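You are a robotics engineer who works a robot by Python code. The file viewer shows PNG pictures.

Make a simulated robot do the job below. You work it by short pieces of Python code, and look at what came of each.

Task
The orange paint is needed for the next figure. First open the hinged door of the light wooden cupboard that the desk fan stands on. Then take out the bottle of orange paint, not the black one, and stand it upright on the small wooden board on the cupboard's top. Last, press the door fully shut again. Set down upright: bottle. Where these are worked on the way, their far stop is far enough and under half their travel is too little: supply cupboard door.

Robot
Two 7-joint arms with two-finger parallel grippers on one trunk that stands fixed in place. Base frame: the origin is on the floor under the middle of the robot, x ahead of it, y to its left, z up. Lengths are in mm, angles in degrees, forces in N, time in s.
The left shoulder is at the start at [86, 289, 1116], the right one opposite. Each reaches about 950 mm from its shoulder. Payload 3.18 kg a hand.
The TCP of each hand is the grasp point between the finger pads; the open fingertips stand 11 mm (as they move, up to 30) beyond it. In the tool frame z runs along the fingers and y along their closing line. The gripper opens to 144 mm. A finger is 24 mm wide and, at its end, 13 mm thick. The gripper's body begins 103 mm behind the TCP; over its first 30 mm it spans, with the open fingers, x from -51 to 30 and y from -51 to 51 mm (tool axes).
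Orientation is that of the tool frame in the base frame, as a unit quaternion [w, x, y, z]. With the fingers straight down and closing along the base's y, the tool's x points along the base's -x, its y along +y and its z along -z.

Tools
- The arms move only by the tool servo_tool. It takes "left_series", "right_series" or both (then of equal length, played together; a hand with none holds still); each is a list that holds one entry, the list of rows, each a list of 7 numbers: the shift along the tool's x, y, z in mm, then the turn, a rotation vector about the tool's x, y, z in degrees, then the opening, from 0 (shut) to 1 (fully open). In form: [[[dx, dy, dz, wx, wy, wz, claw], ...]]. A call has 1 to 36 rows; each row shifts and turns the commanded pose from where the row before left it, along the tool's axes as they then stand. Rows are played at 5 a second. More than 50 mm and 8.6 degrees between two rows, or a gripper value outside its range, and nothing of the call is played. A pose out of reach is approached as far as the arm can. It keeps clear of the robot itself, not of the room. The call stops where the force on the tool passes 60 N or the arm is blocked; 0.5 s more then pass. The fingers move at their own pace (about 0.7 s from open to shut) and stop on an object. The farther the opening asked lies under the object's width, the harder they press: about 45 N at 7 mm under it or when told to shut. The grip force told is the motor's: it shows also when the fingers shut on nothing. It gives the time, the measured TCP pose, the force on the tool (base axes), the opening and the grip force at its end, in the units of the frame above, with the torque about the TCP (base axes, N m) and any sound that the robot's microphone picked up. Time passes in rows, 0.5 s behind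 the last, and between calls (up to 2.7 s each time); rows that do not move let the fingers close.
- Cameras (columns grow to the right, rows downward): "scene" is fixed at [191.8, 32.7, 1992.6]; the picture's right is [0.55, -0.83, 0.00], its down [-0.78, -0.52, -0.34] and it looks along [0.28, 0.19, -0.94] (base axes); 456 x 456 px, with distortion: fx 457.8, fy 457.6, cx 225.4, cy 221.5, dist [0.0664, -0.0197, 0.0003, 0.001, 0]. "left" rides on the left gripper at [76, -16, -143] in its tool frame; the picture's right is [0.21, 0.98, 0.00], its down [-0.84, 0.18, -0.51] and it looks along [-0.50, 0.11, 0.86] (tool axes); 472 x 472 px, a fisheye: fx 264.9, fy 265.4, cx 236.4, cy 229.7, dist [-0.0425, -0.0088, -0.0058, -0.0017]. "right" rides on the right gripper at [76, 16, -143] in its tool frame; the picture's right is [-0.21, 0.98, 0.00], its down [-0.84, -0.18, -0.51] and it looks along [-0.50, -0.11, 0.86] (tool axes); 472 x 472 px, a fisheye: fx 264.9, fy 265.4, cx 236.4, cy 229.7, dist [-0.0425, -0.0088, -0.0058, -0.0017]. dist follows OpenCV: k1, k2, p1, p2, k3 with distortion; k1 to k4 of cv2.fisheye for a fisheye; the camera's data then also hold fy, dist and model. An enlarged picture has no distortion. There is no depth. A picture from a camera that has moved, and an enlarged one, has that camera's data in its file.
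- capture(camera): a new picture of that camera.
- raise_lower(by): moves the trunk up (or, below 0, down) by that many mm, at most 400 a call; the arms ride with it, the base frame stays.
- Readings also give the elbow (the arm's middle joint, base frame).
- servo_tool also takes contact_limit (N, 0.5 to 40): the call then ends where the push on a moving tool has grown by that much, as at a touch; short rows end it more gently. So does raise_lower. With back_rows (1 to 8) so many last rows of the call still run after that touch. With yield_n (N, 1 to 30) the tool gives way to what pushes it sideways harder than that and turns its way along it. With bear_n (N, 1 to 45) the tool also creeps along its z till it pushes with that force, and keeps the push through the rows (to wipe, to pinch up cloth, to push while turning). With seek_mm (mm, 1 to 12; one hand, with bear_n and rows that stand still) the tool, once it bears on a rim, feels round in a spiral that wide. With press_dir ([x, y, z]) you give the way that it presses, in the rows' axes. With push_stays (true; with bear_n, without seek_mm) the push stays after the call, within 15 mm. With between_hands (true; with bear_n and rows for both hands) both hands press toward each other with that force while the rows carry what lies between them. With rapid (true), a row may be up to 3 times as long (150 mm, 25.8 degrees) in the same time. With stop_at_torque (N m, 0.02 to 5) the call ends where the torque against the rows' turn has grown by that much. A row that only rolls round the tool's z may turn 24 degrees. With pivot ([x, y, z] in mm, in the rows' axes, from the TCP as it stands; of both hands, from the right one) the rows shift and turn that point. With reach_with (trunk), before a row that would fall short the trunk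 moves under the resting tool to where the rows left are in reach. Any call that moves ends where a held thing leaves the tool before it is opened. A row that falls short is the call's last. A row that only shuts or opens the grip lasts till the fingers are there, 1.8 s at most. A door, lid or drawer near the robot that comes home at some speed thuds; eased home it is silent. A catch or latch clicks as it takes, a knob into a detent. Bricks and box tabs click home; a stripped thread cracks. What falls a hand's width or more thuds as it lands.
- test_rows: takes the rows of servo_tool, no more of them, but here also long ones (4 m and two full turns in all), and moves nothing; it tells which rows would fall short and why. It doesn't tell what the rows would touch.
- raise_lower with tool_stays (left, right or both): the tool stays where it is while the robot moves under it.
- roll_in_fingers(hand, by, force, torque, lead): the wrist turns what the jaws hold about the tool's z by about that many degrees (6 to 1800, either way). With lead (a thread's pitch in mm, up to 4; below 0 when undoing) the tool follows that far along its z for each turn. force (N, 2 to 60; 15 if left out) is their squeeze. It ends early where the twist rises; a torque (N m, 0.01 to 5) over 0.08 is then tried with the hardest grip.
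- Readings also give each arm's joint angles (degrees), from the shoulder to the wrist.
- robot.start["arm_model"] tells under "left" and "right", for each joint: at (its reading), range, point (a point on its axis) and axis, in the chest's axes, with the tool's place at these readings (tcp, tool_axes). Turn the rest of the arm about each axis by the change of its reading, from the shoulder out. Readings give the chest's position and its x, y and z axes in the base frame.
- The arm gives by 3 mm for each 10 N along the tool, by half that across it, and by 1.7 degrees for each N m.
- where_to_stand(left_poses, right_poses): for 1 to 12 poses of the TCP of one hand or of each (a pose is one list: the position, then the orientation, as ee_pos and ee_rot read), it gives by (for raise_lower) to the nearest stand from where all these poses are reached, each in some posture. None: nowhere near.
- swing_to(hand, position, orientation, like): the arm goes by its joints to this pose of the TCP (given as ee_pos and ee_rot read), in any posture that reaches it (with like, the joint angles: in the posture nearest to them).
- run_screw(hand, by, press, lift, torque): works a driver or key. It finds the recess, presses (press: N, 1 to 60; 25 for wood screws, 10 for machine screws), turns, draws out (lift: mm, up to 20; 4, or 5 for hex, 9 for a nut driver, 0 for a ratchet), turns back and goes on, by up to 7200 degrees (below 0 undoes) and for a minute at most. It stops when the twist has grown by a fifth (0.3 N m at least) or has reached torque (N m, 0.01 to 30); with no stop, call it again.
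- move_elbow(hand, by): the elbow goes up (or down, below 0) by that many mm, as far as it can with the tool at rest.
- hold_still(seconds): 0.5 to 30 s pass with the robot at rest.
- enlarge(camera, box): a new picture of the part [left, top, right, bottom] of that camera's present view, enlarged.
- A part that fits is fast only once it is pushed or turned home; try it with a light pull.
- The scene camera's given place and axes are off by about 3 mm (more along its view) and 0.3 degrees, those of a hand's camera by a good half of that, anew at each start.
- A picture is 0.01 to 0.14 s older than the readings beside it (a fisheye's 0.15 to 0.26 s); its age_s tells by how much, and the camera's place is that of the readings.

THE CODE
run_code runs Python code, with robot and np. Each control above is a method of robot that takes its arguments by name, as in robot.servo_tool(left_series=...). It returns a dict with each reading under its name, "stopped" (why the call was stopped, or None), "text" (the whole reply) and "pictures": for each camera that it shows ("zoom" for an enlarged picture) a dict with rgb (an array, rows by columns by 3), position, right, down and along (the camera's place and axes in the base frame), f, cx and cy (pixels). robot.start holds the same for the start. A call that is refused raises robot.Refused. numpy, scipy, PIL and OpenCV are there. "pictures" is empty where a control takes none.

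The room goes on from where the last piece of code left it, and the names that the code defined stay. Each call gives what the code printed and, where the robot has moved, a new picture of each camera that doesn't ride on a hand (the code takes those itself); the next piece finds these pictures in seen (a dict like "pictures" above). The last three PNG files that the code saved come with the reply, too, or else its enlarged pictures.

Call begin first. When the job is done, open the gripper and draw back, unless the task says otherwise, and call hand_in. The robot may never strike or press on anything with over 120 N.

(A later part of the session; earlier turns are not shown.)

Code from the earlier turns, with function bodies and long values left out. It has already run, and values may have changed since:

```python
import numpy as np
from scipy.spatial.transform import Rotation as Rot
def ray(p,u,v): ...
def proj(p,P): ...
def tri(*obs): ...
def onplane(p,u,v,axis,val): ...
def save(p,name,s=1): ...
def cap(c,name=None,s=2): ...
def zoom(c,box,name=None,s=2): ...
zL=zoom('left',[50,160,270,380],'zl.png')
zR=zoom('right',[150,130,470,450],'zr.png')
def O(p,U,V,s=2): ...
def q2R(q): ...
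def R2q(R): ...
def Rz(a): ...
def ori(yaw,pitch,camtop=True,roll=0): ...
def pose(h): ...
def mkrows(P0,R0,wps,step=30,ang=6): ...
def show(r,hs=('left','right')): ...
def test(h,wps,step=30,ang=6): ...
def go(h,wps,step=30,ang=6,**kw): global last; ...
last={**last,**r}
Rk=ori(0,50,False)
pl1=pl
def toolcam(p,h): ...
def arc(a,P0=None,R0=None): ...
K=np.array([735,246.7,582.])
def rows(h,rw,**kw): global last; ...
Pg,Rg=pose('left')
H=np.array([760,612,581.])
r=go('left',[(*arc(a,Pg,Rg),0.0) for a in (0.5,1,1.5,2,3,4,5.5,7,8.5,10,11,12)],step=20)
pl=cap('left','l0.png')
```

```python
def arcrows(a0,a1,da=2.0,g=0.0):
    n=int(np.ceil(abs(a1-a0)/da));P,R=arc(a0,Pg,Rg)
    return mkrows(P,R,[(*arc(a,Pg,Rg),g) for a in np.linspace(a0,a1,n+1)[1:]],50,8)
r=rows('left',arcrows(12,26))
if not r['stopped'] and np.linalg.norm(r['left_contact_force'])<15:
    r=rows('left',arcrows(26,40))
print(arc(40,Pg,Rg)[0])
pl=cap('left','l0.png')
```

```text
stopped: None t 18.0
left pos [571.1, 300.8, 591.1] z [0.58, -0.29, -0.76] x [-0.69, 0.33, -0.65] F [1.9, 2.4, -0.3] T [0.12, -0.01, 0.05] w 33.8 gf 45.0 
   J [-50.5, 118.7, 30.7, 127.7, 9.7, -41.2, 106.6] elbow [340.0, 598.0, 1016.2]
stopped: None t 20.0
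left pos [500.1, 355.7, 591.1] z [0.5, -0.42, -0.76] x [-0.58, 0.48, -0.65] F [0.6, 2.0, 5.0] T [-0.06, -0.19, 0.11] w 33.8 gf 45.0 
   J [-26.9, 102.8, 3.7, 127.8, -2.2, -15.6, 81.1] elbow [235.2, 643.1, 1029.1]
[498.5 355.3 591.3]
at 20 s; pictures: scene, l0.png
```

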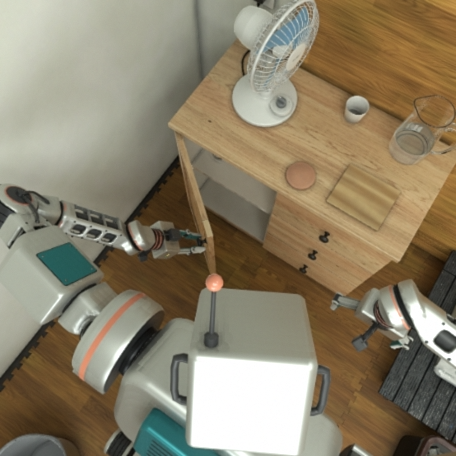

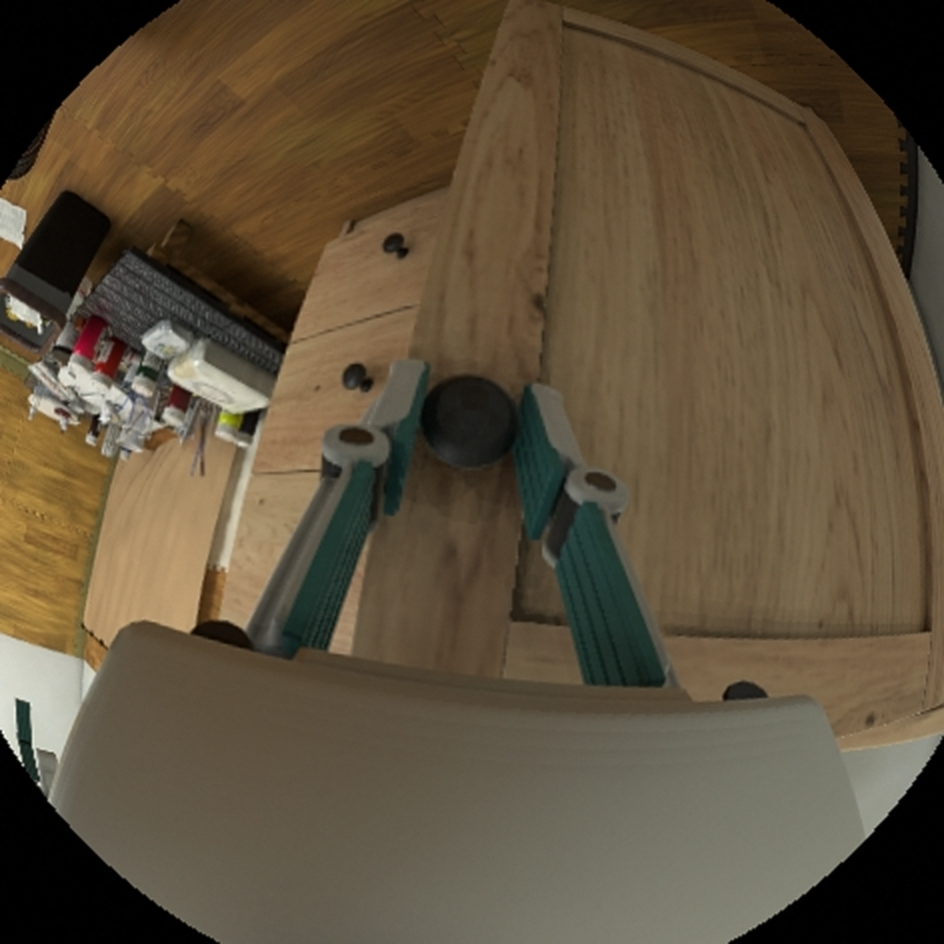

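```python
r=rows('left',arcrows(40,54))
if not r['stopped'] and np.linalg.norm(r['left_contact_force'])<15:
    r=rows('left',arcrows(54,68))
print(arc(68,Pg,Rg)[0])
pl=cap('left','l0.png')
pr=cap('right','r.png')
```

```text
stopped: None t 22.5
left pos [444.8, 428.0, 591.8] z [0.37, -0.52, -0.77] x [-0.45, 0.62, -0.64] F [2.1, 0.0, -0.2] T [-0.1, 0.21, -0.29] w 33.8 gf 44.5 
   J [19.9, 102.3, -46.1, 119.9, -14.4, 13.5, 62.4] elbow [178.7, 648.9, 1061.9]
stopped: None t 24.5
left pos [408.2, 508.7, 591.6] z [0.24, -0.6, -0.76] x [-0.29, 0.71, -0.64] F [-2.4, -0.1, -2.4] T [-0.05, 0.01, 0.12] w 33.8 gf 44.7 
   J [26.9, 103.3, -55.3, 104.4, -22.7, 41.6, 42.0] elbow [169.4, 650.0, 1069.5]
[408.6 508.1 591.3]
at 24 s; pictures: scene, l0.png, r.png
```

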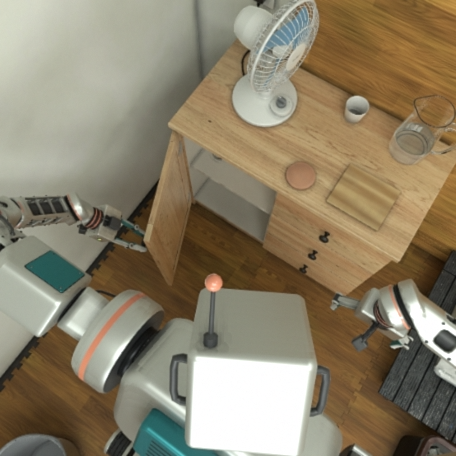

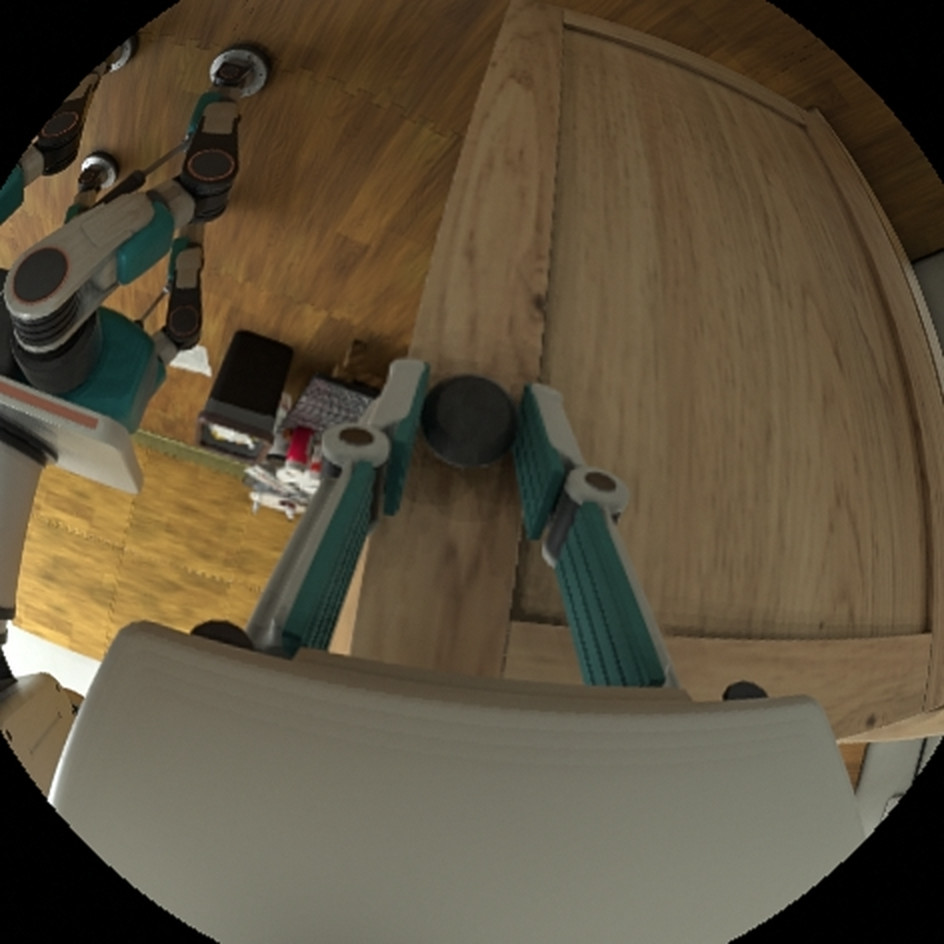

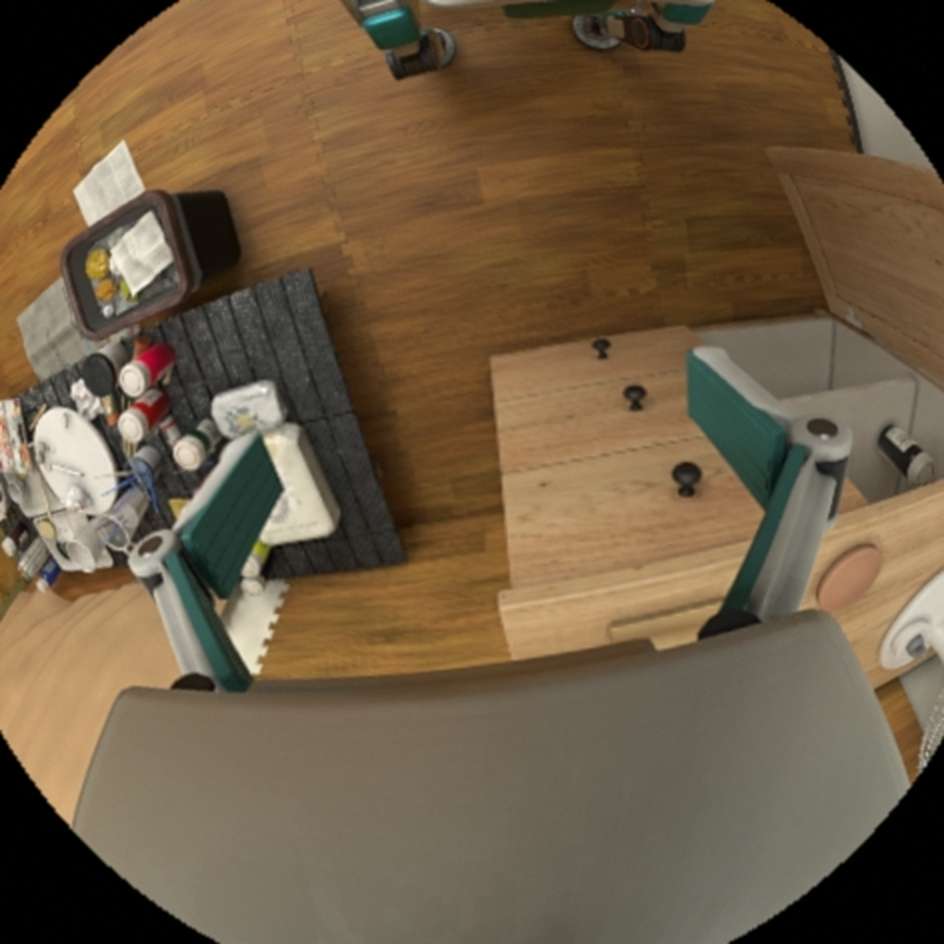

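```python
rows('left',[[0,0,0,0,0,0,0.42],[0,0,0,0,0,0,0.42]])
P,R=pose('left')
P1=P-R[:,2]*35
Rd=ori(-68,90,False)
P2=P1+[0,0,150]
Pin=arc(68,np.array([820,265,790.]))[0]
print(P1,P2,Pin)
wp=[(P1,R,0.42),(P2,ori(-68,65,False),0.42),(Pin,Rd,0.0)]
t=test('left',wp,step=25)
if 'every row' in t['text']:
    go('left',wp[:1],step=12)
    go('left',wp[1:],step=25)
pl=cap('left','l0.png')
```

```text
stopped: None t 25.8
left pos [408.8, 509.9, 593.8] z [0.24, -0.6, -0.76] x [-0.29, 0.71, -0.64] F [-0.8, 0.1, 0.0] T [0.01, 0.01, 0.0] w 60.4 gf 0.0 
   J [27.0, 103.3, -55.3, 104.4, -22.5, 41.5, 41.8] elbow [169.4, 650.0, 1069.5]
[400.4 530.8 620.6] [400.4 530.8 770.6] [460.7 426.4 790. ]
13 rows: every row is in reach
stopped: None t 27.0
left pos [403.5, 530.5, 618.1] z [0.24, -0.6, -0.76] x [-0.29, 0.71, -0.65] F [0.5, 0.2, -0.1] T [-0.03, 0.02, 0.0] w 60.4 gf 0.1 
   J [29.1, 107.3, -58.1, 103.9, -19.9, 46.1, 37.4] elbow [166.3, 641.4, 1094.9]
stopped: None t 30.0
left pos [459.1, 426.4, 792.3] z [-0.0, 0.0, -1.0] x [-0.38, 0.93, 0.0] F [0.3, -0.6, 0.0] T [-0.02, -0.01, 0.01] w 0.0 gf 31.1 
   J [16.4, 146.7, -11.1, 132.5, -63.3, 44.5, 125.0] elbow [247.1, 494.5, 1296.7]
at 30 s; pictures: scene, l0.png
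```

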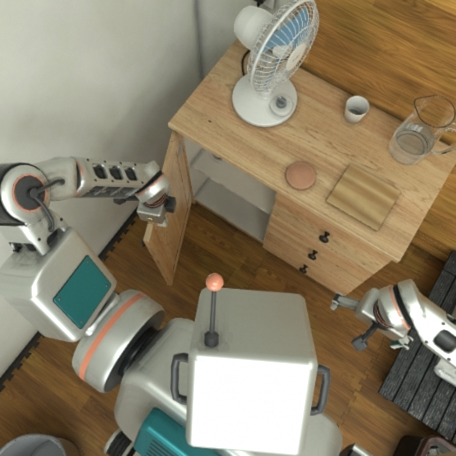

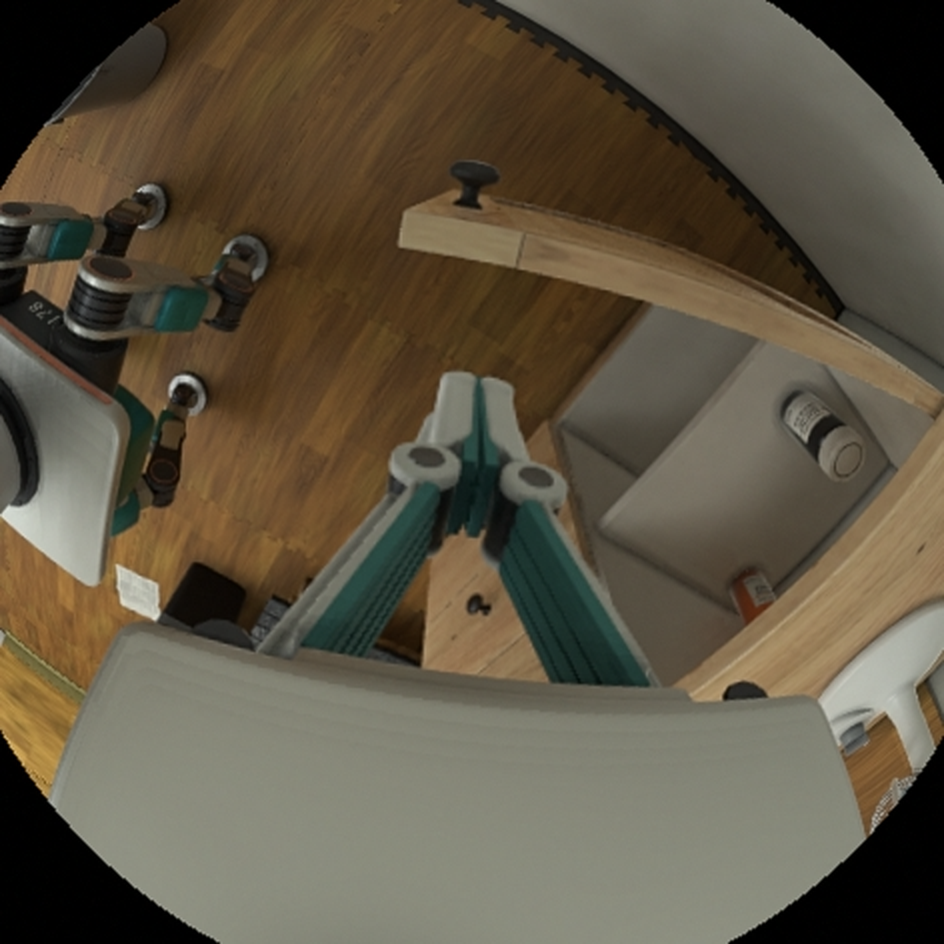

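```python
pl2=pl
def doorframe(X,a): return H+Rz(a)@(X-H)
for U,V in[(403,210),(399,246),(523,234),(518,267)]:
    X=onplane(*O(pl2,U,V),2,697);print(X,doorframe(X,68))
Pi0=np.array([805,265,690.]);Ri0=ori(0,90,False)
wp=[(*arc(68,Pi0,Ri0),0.02)]
test('left',wp+[(*arc(a,Pi0,Ri0),0.02) for a in range(72,113,4)])
r=go('left',wp,step=20)
pl=cap('left','l0.png')
```

```text
[397.7 462.1 697. ] [763.3 219.9 697. ]
[405.3 447.  697. ] [780.1 221.3 697. ]
[447.9 482.3 697. ] [763.3 274.1 697. ]
[455.  468.4 697. ] [778.9 275.5 697. ]
15 rows: every row is in reach
stopped: None t 31.8
left pos [455.7, 440.4, 690.1] z [-0.0, -0.01, -1.0] x [-0.38, 0.93, -0.01] F [0.2, 0.9, 0.4] T [-0.01, -0.01, 0.02] w 1.7 gf 0.0 
   J [1.1, 130.9, -7.1, 130.7, -93.2, 43.4, 145.6] elbow [287.0, 565.5, 1202.9]
at 32 s; pictures: scene, l0.png
```

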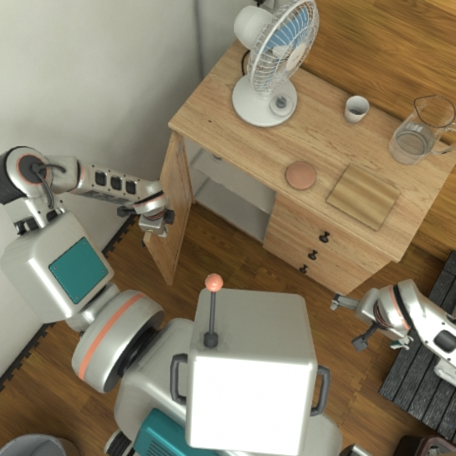

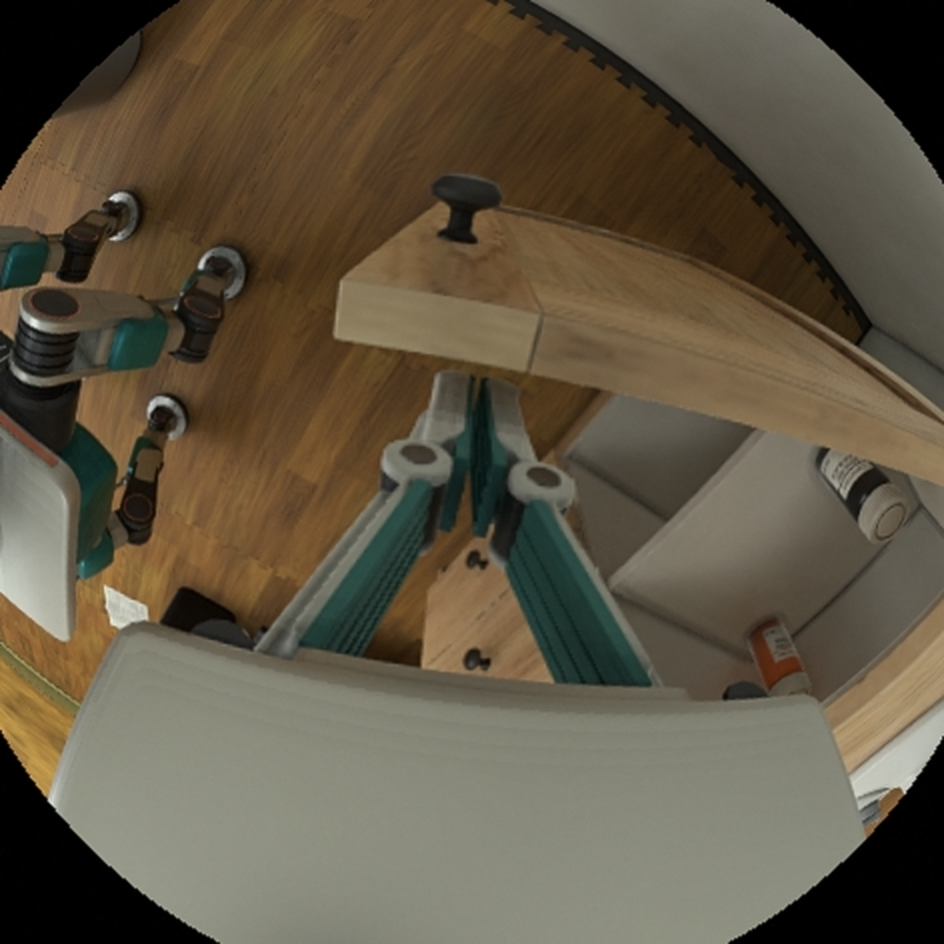

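```python
r=go('left',[(*arc(a,Pi0,Ri0),0.02) for a in np.arange(70,95,2)],step=20,contact_limit=8)
def doorang(P,P0):
    a=np.degrees(np.arctan2(*(P0-H)[1::-1])-np.arctan2(*(P-H)[1::-1]));return a%360
print(doorang(pose('left')[0],Pi0))
pl=cap('left','l0.png')
```

```text
stopped: None t 38.7
left pos [410.8, 590.9, 689.1] z [-0.0, -0.0, -1.0] x [0.07, 1.0, -0.0] F [0.6, 0.3, 0.5] T [-0.02, -0.02, -0.01] w 2.3 gf 0.4 
   J [22.7, 125.0, -37.7, 119.8, -82.0, 43.7, 84.4] elbow [195.7, 596.8, 1198.2]
93.93122425439194
at 39 s; pictures: scene, l0.png
```

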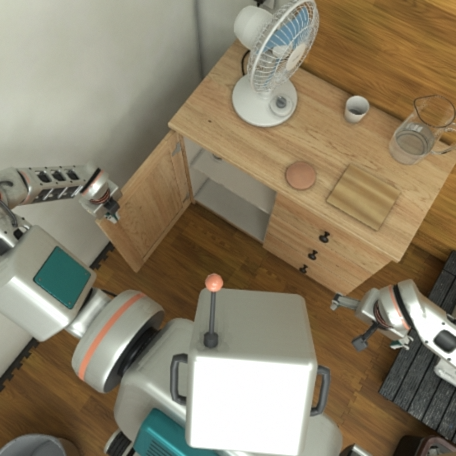

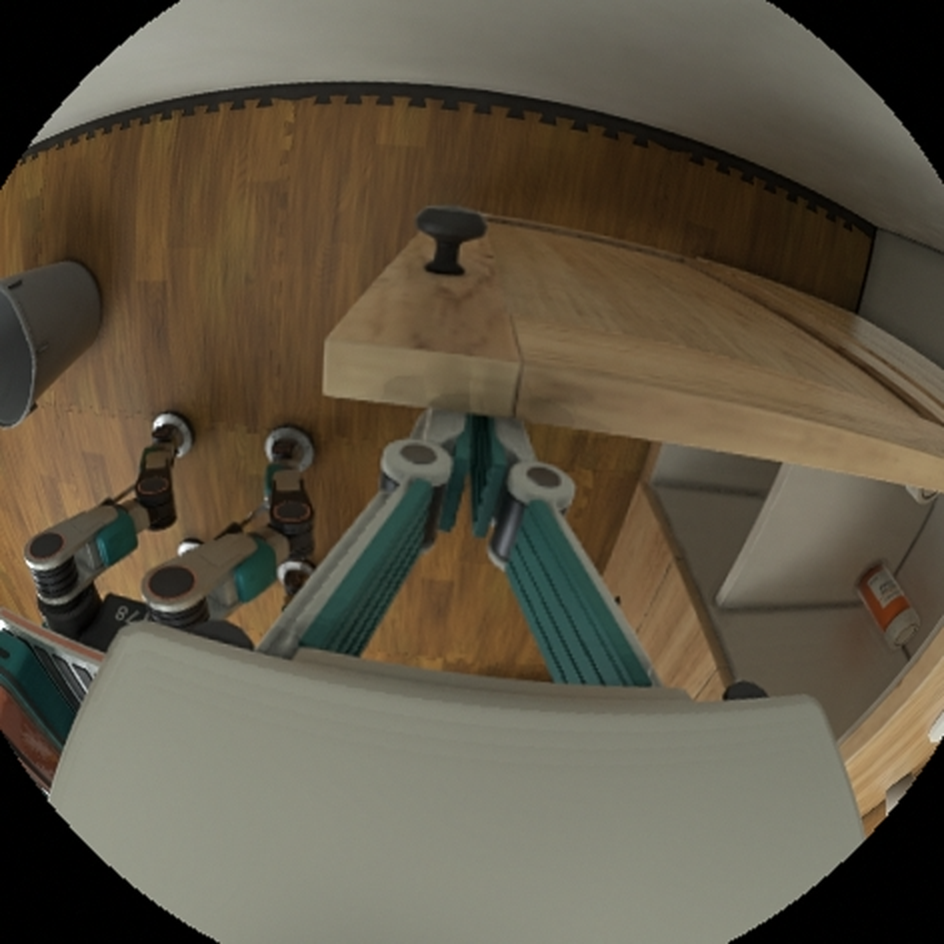

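```python
pl3=pl
for U,V in[(400,83),(200,97),(650,120),(870,226)]: print(onplane(*O(pl3,U,V),2,0))
r=go('left',[(*arc(a,Pi0,Ri0),0.02) for a in np.arange(95,105.1,1)],step=20,contact_limit=5)
print(doorang(pose('left')[0],Pi0))
pl=cap('left','l0.png')
```

```text
[265.2 821.4   0. ]
[-84.3 815.9   0. ]
[655.  831.2   0. ]
[1158.7  812.8    0. ]
stopped: None t 42.0
left pos [413.2, 659.1, 689.5] z [0.0, 0.0, -1.0] x [0.26, 0.97, 0.0] F [-0.7, 0.2, 1.3] T [0.01, 0.02, 0.02] w 2.3 gf 0.1 
   J [26.4, 121.1, -41.9, 108.4, -77.0, 49.3, 57.4] elbow [181.1, 611.2, 1177.7]
105.1232492468962
at 42 s; pictures: scene, l0.png
```

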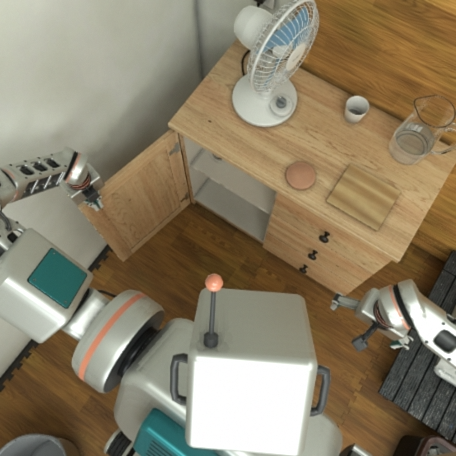

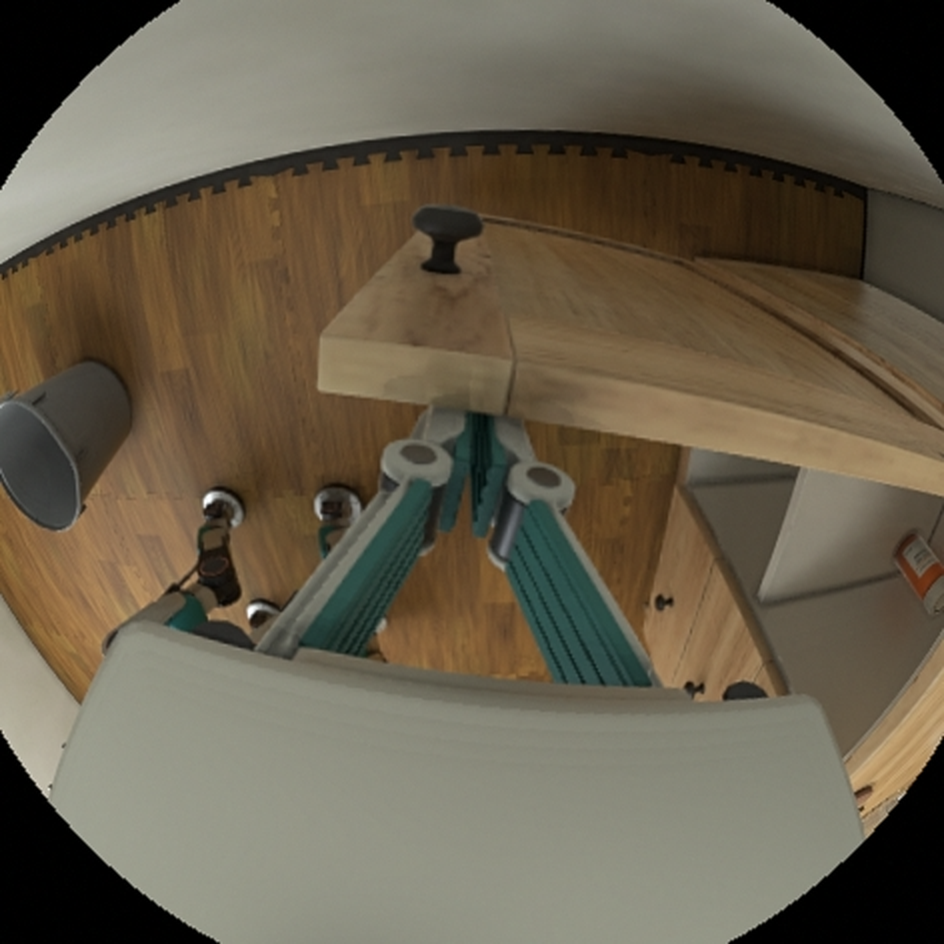

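```python
pl4=pl
Pa,Ra=arc(98,Pi0,Ri0)
Pv=np.array([590,390,640.]);Rv=ori(0,55,False)
wp=[(Pa,Ra,0.02),(np.array([450,480,730.]),ori(-45,80,False),0.3),(Pv,Rv,0.7)]
t=test('left',wp,step=25)
if 'every row' in t['text']:
    go('left',wp,step=25)
pl=cap('left','l0.png')
```

```text
20 rows: every row is in reach
stopped: None t 47.7
left pos [587.4, 388.4, 643.3] z [0.57, 0.01, -0.82] x [-0.82, 0.0, -0.57] F [-0.1, 0.1, 0.2] T [0.01, 0.02, -0.02] w 101.1 gf 0.1 
   J [-23.0, 135.1, 4.9, 131.3, 22.6, -47.0, 139.5] elbow [376.7, 545.7, 1142.1]
at 48 s; pictures: scene, l0.png
```

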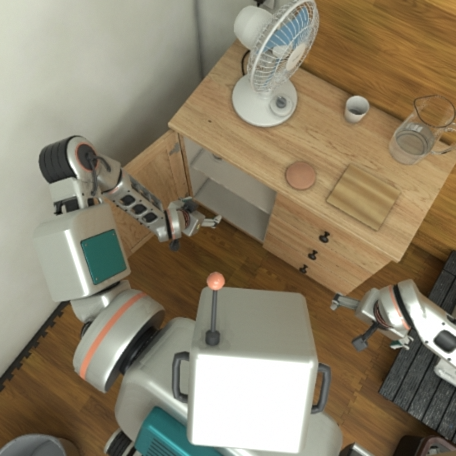

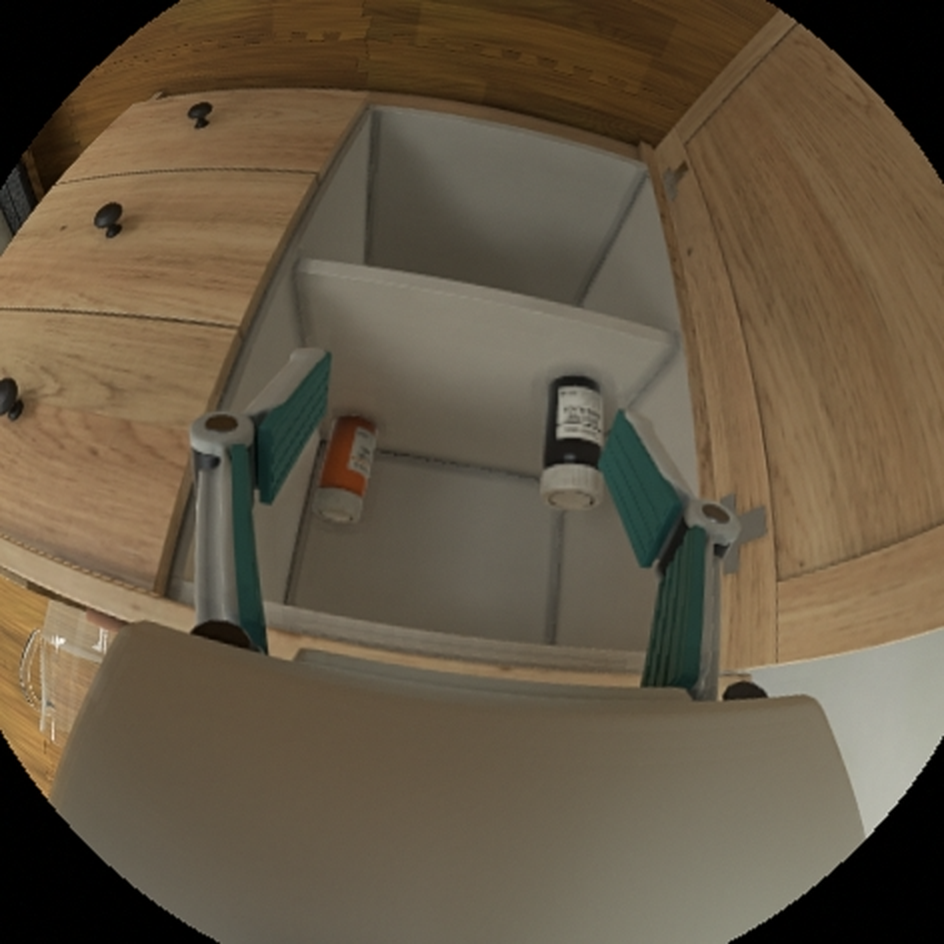

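```python
pl5=pl
zA=zoom('left',[130,185,230,285],'zA.png')
go('left',[(np.array([640,490,620.]),ori(-15,50,False),0.9)],step=25)
pl6=cap('left','l0.png')
```

```text
stopped: None t 49.4
left pos [644.7, 491.2, 616.5] z [0.62, -0.17, -0.76] x [-0.74, 0.2, -0.65] F [0.6, 0.0, 0.2] T [0.01, 0.0, 0.01] w 129.2 gf 0.1 
   J [-24.4, 116.4, 5.0, 108.1, -9.4, -12.6, 120.2] elbow [301.0, 613.9, 1076.3]
at 49 s; pictures: scene, zA.png, l0.png
```

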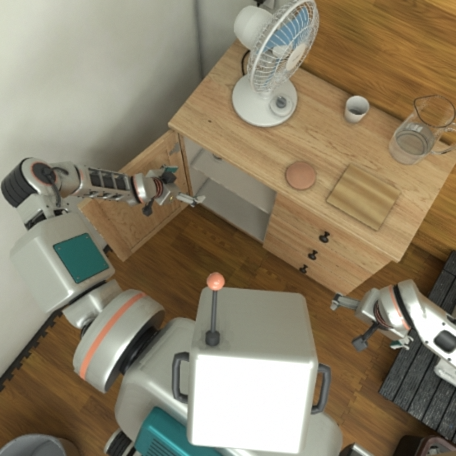

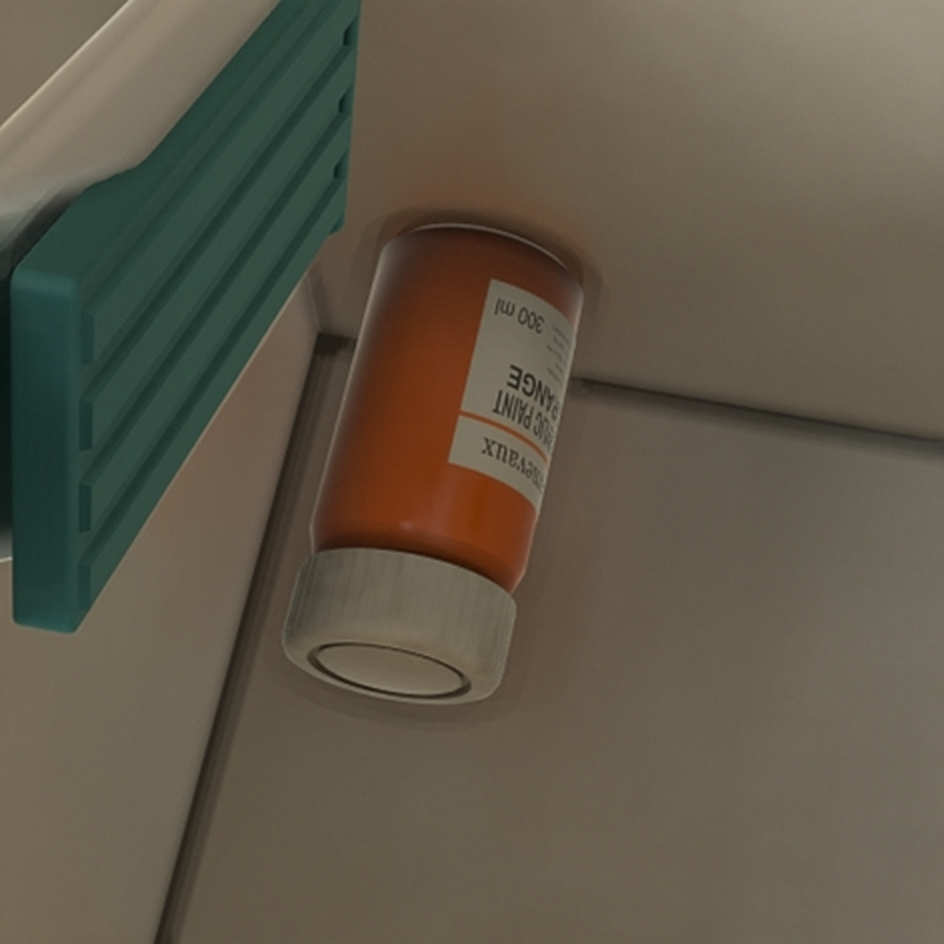

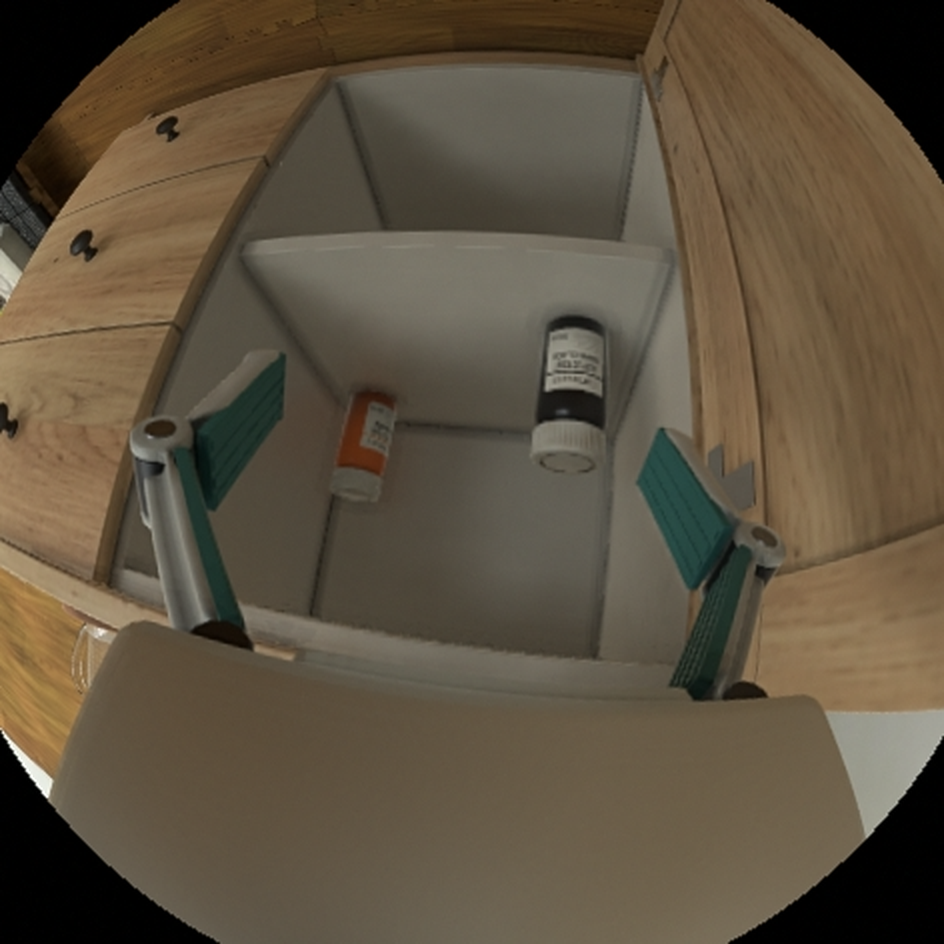

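```python
zB=zoom('left',[135,175,235,275],'zB.png')
print('shelf front right',tri(O(pl5,297,272),O(pl6,243,254),O(pl3,717,605),O(pl2,599,528)))
print('shelf front left',tri(O(pl5,674,345),O(pl6,671,263)))
print('back left',tri(O(pl5,561,482),O(pl6,612,441),O(pl2,893,463)))
print('black cap',tri(O(pl5,573,499),O(pl6,569,462),O(pl2,848,459)))
print('orange cap',tri(O(pl5,339,516),O(pl6,356,495),O(pl3,905,636)))
print('rail right lower',tri(O(pl5,173,579),O(pl6,114,568)))
```

```text
shelf front right (array([787.6, 236.4, 397.7]), array([6.7, 1.1, 5.3, 0.7]))
shelf front left (array([799. , 597.9, 388.3]), array([1.1, 1.1]))
back left (array([1166.2,  600.5,  387.5]), array([3.5, 4.5, 4.1]))
black cap (array([900.5, 529.3, 523.8]), array([2.2, 1.9, 0.3]))
orange cap (array([1068.3,  291. ,  528.7]), array([4. , 3.6, 1. ]))
rail right lower (array([780.5, 221. , 682.9]), array([1.8, 1.8]))
at 49 s; pictures: zB.png
```

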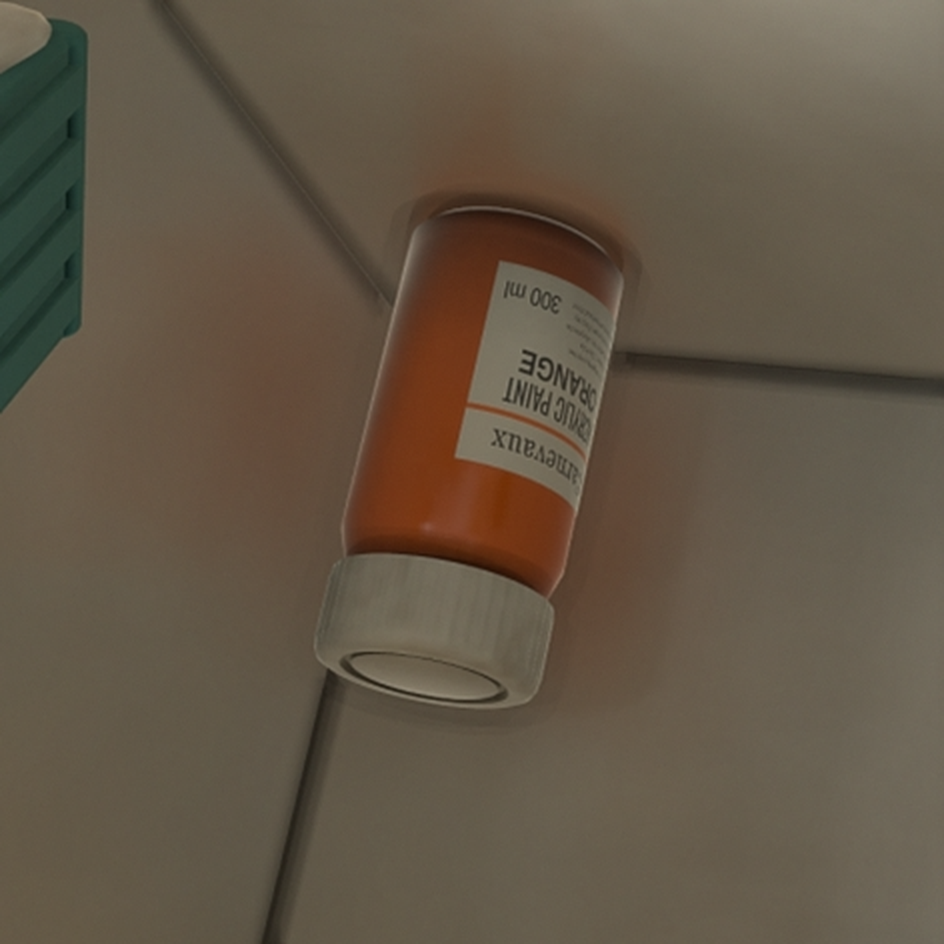

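```python
B,e=tri(O(zA,389,669),O(zB,425,677),O(pl3,905,636));print(B,e)
print(tri(O(zA,389,669),O(zB,425,677)))
print('label corners',tri(O(zA,491,279),O(zB,500,261)),tri(O(zA,448,463),O(zB,454,458)))
for z_,(a,b) in((zB,((341,520),(572,550))),(zB,((315,635),(550,660)))):
    d=np.arccos(ray(*O(z_,*a))[1]@ray(*O(z_,*b))[1]);print('dia',d*np.linalg.norm(B-[0,0,25]-z_['position']))
print('right wall',[onplane(*O(pl6,U,V),2,390) for U,V in[(246,257),(300,335),(335,392)]],onplane(*O(zB,270,150),2,390),onplane(*O(zA,320,338),2,390))
for h in('left','right'):
  for yaw in ((0,-10,-20) if h=='left' else (5,)):
    for p in (0,10,20,30,40):
      out=[]
      for zg in (450,480,510):
        R=ori(yaw,p,True);P=np.array([1068,291,zg])-R[:,2]*5
        out.append(robot.where_to_stand(**{h+'_poses':[[float(x) for x in P]+R2q(R)]})['text'])
      print(h,yaw,p,out)
```

```text
[1073.9  287.2  527.2] [3.9 2.5 1.6]
(array([1082.8,  285. ,  525.5]), array([3., 3.]))
label corners (array([1051.3,  291.8,  414.3]), array([3.1, 3.1])) (array([1050.4,  292. ,  473.5]), array([3.1, 3.1]))
dia 62.074348200566625
dia 62.677353142175996
right wall [array([799.4, 231.5, 390. ]), array([934.3, 234.9, 390. ]), array([1071.3,  229.4,  390. ])] [1036.2  224.4  390. ] [1176.9  224.6  390. ]
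left 0 0 ['by: None', 'by: None', 'by: None']
left 0 10 ['by: None', 'by: None', 'by: None']
left 0 20 ['by: None', 'by: None', 'by: None']
left 0 30 ['by: None', 'by: None', 'by: None']
left 0 40 ['by: None', 'by: None', 'by: None']
left -10 0 ['by: None', 'by: None', 'by: None']
left -10 10 ['by: None', 'by: None', 'by: None']
left -10 20 ['by: None', 'by: None', 'by: None']
left -10 30 ['by: None', 'by: None', 'by: None']
left -10 40 ['by: None', 'by: None', 'by: None']
left -20 0 ['by: None', 'by: None', 'by: None']
left -20 10 ['by: None', 'by: None', 'by: None']
left -20 20 ['by: None', 'by: None', 'by: None']
left -20 30 ['by: None', 'by: None', 'by: None']
left -20 40 ['by: None', 'by: None', 'by: None']
right 5 0 ['by: None', 'by: None', 'by: None']
right 5 10 ['by: None', 'by: None', 'by: None']
right 5 20 ['by: None', 'by: None', 'by: None']
right 5 30 ['by: None', 'by: None', 'by: None']
right 5 40 ['by: None', 'by: None', 'by: None']
at 49 s; pictures: scene
```

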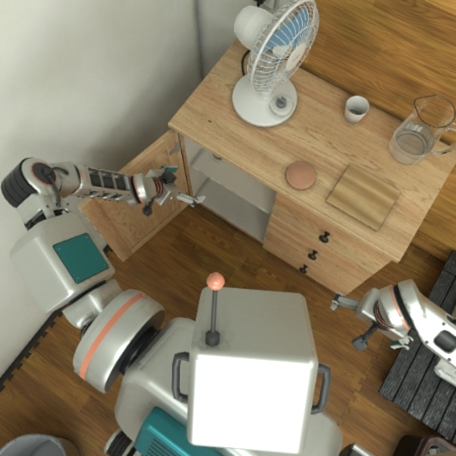

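```python
def wts(P,R,h='left'):
    return robot.where_to_stand(**{h+'_poses':[[float(x) for x in P]+R2q(R)]})['text']
import time
t0=time.time()
for ct in (True,False):
  for p in (15,30):
    print(ct,p,[(x,wts([x,291,500],ori(0,p,ct))) for x in (900,950,1000,1030)],time.time()-t0)
print(last['chest position'],last['chest axes'],last['trunk travel left (down, up)'])
```

```text
True 15 [(900, 'by: None'), (950, 'by: None'), (1000, 'by: None'), (1030, 'by: None')] 0.7930965423583984
True 30 [(900, 'by: 0.0'), (950, 'by: None'), (1000, 'by: None'), (1030, 'by: None')] 1.6298987865447998
False 15 [(900, 'by: None'), (950, 'by: None'), (1000, 'by: None'), (1030, 'by: None')] 2.484877824783325
False 30 [(900, 'by: 0.0'), (950, 'by: None'), (1000, 'by: None'), (1030, 'by: None')] 3.3295912742614746
[134.4, 0.9, 1017.2] [[0.8684, 0.0, -0.4959], [-0.0001, 1.0, -0.0001], [0.4959, 0.0001, 0.8684]] [-99.0, 270.0]
at 49 s; pictures: scene
```

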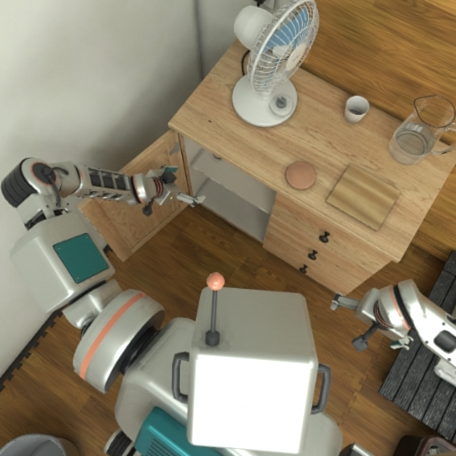

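```python
go('left',[(np.array([620,370,680.]),ori(0,50,False),0.7)],step=25)
r=robot.raise_lower(by=-99);last={**last,**r};print(r['text'])
for ct in (True,False):
  for p in (15,30):
    print(ct,p,[(x,wts([x,291,500],ori(0,p,ct))) for x in (1000,1030,1060,1090)])
```

```text
stopped: None t 51.3
left pos [619.4, 371.2, 680.2] z [0.64, 0.0, -0.77] x [-0.77, -0.0, -0.64] F [-0.2, 0.7, 0.3] T [0.02, 0.01, 0.02] w 101.4 gf 0.0 
   J [-22.2, 133.2, 11.0, 131.4, 28.0, -50.8, 135.9] elbow [366.5, 549.3, 1144.4]
time: 53.3
left_ee_pos: [621.2, 369.6, 581.8]
left_ee_rot: [0.341, -0.002, 0.94, 0.004]
left_contact_force: [-0.6, 0.6, -0.2]
left_ft_torque: [-0.02, 0.01, 0.0]
left_grip_width: 101.4
left_grip_force: 0.1
left_joint angles: [-10.8, 109.2, 26.7, 140.0, 38.3, -65.5, 113.8]
left_elbow: [330.3, 629.1, 948.6]
right_ee_pos: [494.2, -161.4, 790.7]
right_ee_rot: [0.001, -0.001, 1.0, -0.002]
right_contact_force: [0.9, -0.6, -0.3]
right_ft_torque: [-0.02, 0.02, -0.02]
right_grip_width: 143.7
right_grip_force: 0.0
right_joint angles: [157.7, 39.5, -82.9, 132.0, -106.1, 115.8, -124.5]
right_elbow: [486.1, -493.4, 1005.4]
trunk travel left (down, up): [0.0, 369.0]
chest position: [191.1, 0.0, 924.0]
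chest axes: [[0.645, 0.0, -0.7642], [0.0, 1.0, 0.0], [0.7642, 0.0, 0.645]]
True 15 [(1000, 'by: 0.0'), (1030, 'by: None'), (1060, 'by: None'), (1090, 'by: None')]
True 30 [(1000, 'by: 0.0'), (1030, 'by: None'), (1060, 'by: None'), (1090, 'by: None')]
False 15 [(1000, 'by: 0.0'), (1030, 'by: None'), (1060, 'by: None'), (1090, 'by: None')]
False 30 [(1000, 'by: 0.0'), (1030, 'by: None'), (1060, 'by: None'), (1090, 'by: None')]
at 53 s; pictures: scene
```

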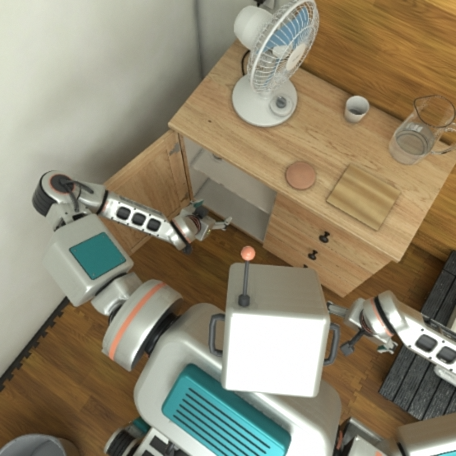

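```python
AM=robot.start['arm_model']
def chest():
    return np.array(last['chest position'],float),np.array(last['chest axes'],float)
def fk(h,q,ch=None,Ac=None):
    m=AM[h];Rr=np.eye(3);t=np.zeros(3);pts=[]
    for i in range(7):
        p=np.array(m['point'][i]);a=np.array(m['axis'][i]);a=a/np.linalg.norm(a)
        pts.append(Rr@p+t)
        Ri=Rot.from_rotvec(a*np.radians(q[i]-m['at'][i])).as_matrix()
        t=t+Rr@(p-Ri@p);Rr=Rr@Ri
    tcp=Rr@np.array(m['tcp'])+t
    Rt=Rr@np.array(m['tool_axes']).T
    c,A=chest() if ch is None else ch
    A=A.T
    return c+A@tcp,A@Rt,np.array([c+A@p for p in pts])
for h in('left','right'):
    P,R,pts=fk(h,last[h+'_joint angles']);print(P,last[h+'_ee_pos']);print(np.round(R-pose(h)[1],2).tolist());print(pts,last[h+'_elbow'])
for j4 in (2,5,10,15,20,30,40):
    P,R,pts=fk('left',[116,0,0,j4,0,0,0]);print(j4,np.linalg.norm(pts[5]-pts[1]),np.linalg.norm(P-pts[1]),P,pts[3],pts[5])
```

```text
[620.7 370.5 581.9] [621.2, 369.6, 581.8]
[[0.0, -0.0, 0.0], [-0.0, -0.0, 0.0], [-0.0, -0.0, 0.0]]
[[204.  215.6 908.7]
 [204.  288.6 908.7]
 [235.3 391.7 926.3]
 [333.6 627.7 949.6]
 [391.  555.1 886.4]
 [459.5 368.2 774.3]
 [494.8 368.8 732.1]] [330.3, 629.1, 948.6]
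[ 494.2 -161.4  790.2] [494.2, -161.4, 790.7]
[[-0.0, -0.0, 0.0], [-0.0, 0.0, 0.0], [-0.0, 0.0, -0.0]]
[[ 204.  -215.6  908.7]
 [ 204.  -288.6  908.7]
 [ 284.2 -358.   934.6]
 [ 489.  -496.2 1004.6]
 [ 510.  -388.  1024.5]
 [ 493.3 -160.8 1041.2]
 [ 493.5 -160.9  986.2]] [486.1, -493.4, 1005.4]
2 700.9883831978944 951.989737442024 [1082.8  288.6  542.6] [549.6 288.7 790.3] [849.8 288.7 636.1]
5 702.0711497777355 952.9137772880637 [1095.   288.6  570.9] [549.6 288.7 790.3] [857.5 288.7 652. ]
10 702.8079683752246 953.0816800693428 [1112.1  288.6  619.3] [549.6 288.7 790.3] [868.3 288.6 679.4]
15 702.2090465275829 951.5343853551883 [1124.8  288.5  668.9] [549.6 288.7 790.3] [876.8 288.6 707.6]
20 700.2755296871596 948.2753230477523 [1133.2  288.5  719.5] [549.6 288.7 790.3] [882.7 288.6 736.4]
30 692.4220490212762 936.6546462091433 [1136.6  288.5  821.9] [549.6 288.7 790.3] [887.  288.6 795.1]
40 679.3075893918847 918.3233361157695 [1122.2  288.5  923.4] [549.6 288.7 790.3] [881.1 288.6 853.6]
at 53 s; pictures: none, as the robot has not moved
```

```python
for x,p in((1020,20),(1035,20),(1045,20),(1055,20),(1065,22)):
    R=ori(-5,p,False);P=np.array([x,290,515.])
    W=P-R[:,2]*251
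    print(x,p,'wrist dist',np.linalg.norm(W-[204,288.6,908.7]))
    P0,R0=pose('left')
    rw=mkrows(P0,R0,[(P,R,0.6)],4000,400)
    print(robot.test_rows(left_series=[rw])['text'])
```

```text
1020 20 wrist dist 657.9185644312629
left hand would fall short: row 1 (row 1: joint 1, 2 at its end (1 is at the shoulder); short by 32.0 mm and 2.0 degrees; another posture of the arm reaches the last pose; with reach_with the robot looks for a place from which the rows are in reach)
1035 20 wrist dist 671.2025609822437
left hand would fall short: row 1 (row 1: joint 1, 2 at its end (1 is at the shoulder); short by 45.0 mm and 3.0 degrees; another posture of the arm reaches the last pose; with reach_with the robot looks for a place from which the rows are in reach)
1045 20 wrist dist 680.0982072463321
left hand would fall short: row 1 (row 1: joint 1, 2 at its end (1 is at the shoulder); short by 53.0 mm and 3.0 degrees; another posture of the arm reaches the last pose; with reach_with the robot looks for a place from which the rows are in reach)
1055 20 wrist dist 689.0241397296813
left hand would fall short: row 1 (row 1: joint 1, 2 at its end (1 is at the shoulder); short by 62.0 mm and 4.0 degrees; another posture of the arm reaches the last pose; with reach_with the robot looks for a place from which the rows are in reach)
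1065 22 wrist dist 697.2229784180889
left hand would fall short: row 1 (row 1: joint 2 at its end (1 is at the shoulder); short by 73.0 mm and 5.0 degrees; another posture of the arm reaches the last pose; with reach_with the robot looks for a place from which the rows are in reach)
at 53 s; pictures: scene
```

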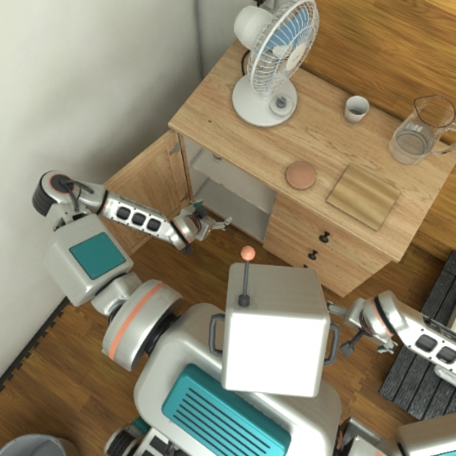

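```python
wp=[(np.array([760,320,560.]),ori(0,25,False),0.6)]
t=test('left',wp,step=25)
if 'every row' in t['text']:
    go('left',wp,step=25)
pl7=cap('left','l0.png')
uv=proj(pl7,[1075,288,470])[0];print(uv)
zC=zoom('left',[int(uv[0]-55),int(uv[1]-55),int(uv[0]+55),int(uv[1]+55)],'zC.png')
pr=cap('right','r.png')
```

```text
6 rows: every row is in reach
stopped: None t 55.1
left pos [758.3, 319.7, 561.5] z [0.91, -0.0, -0.42] x [-0.42, -0.0, -0.91] F [-0.8, 0.7, 0.2] T [-0.01, 0.03, -0.01] w 86.0 gf 0.1 
   J [-40.0, 128.3, 44.2, 119.4, 7.9, -76.6, 144.5] elbow [447.8, 564.0, 887.3]
[214.7 157.1]
at 55 s; pictures: scene, l0.png, zC.png, r.png
```

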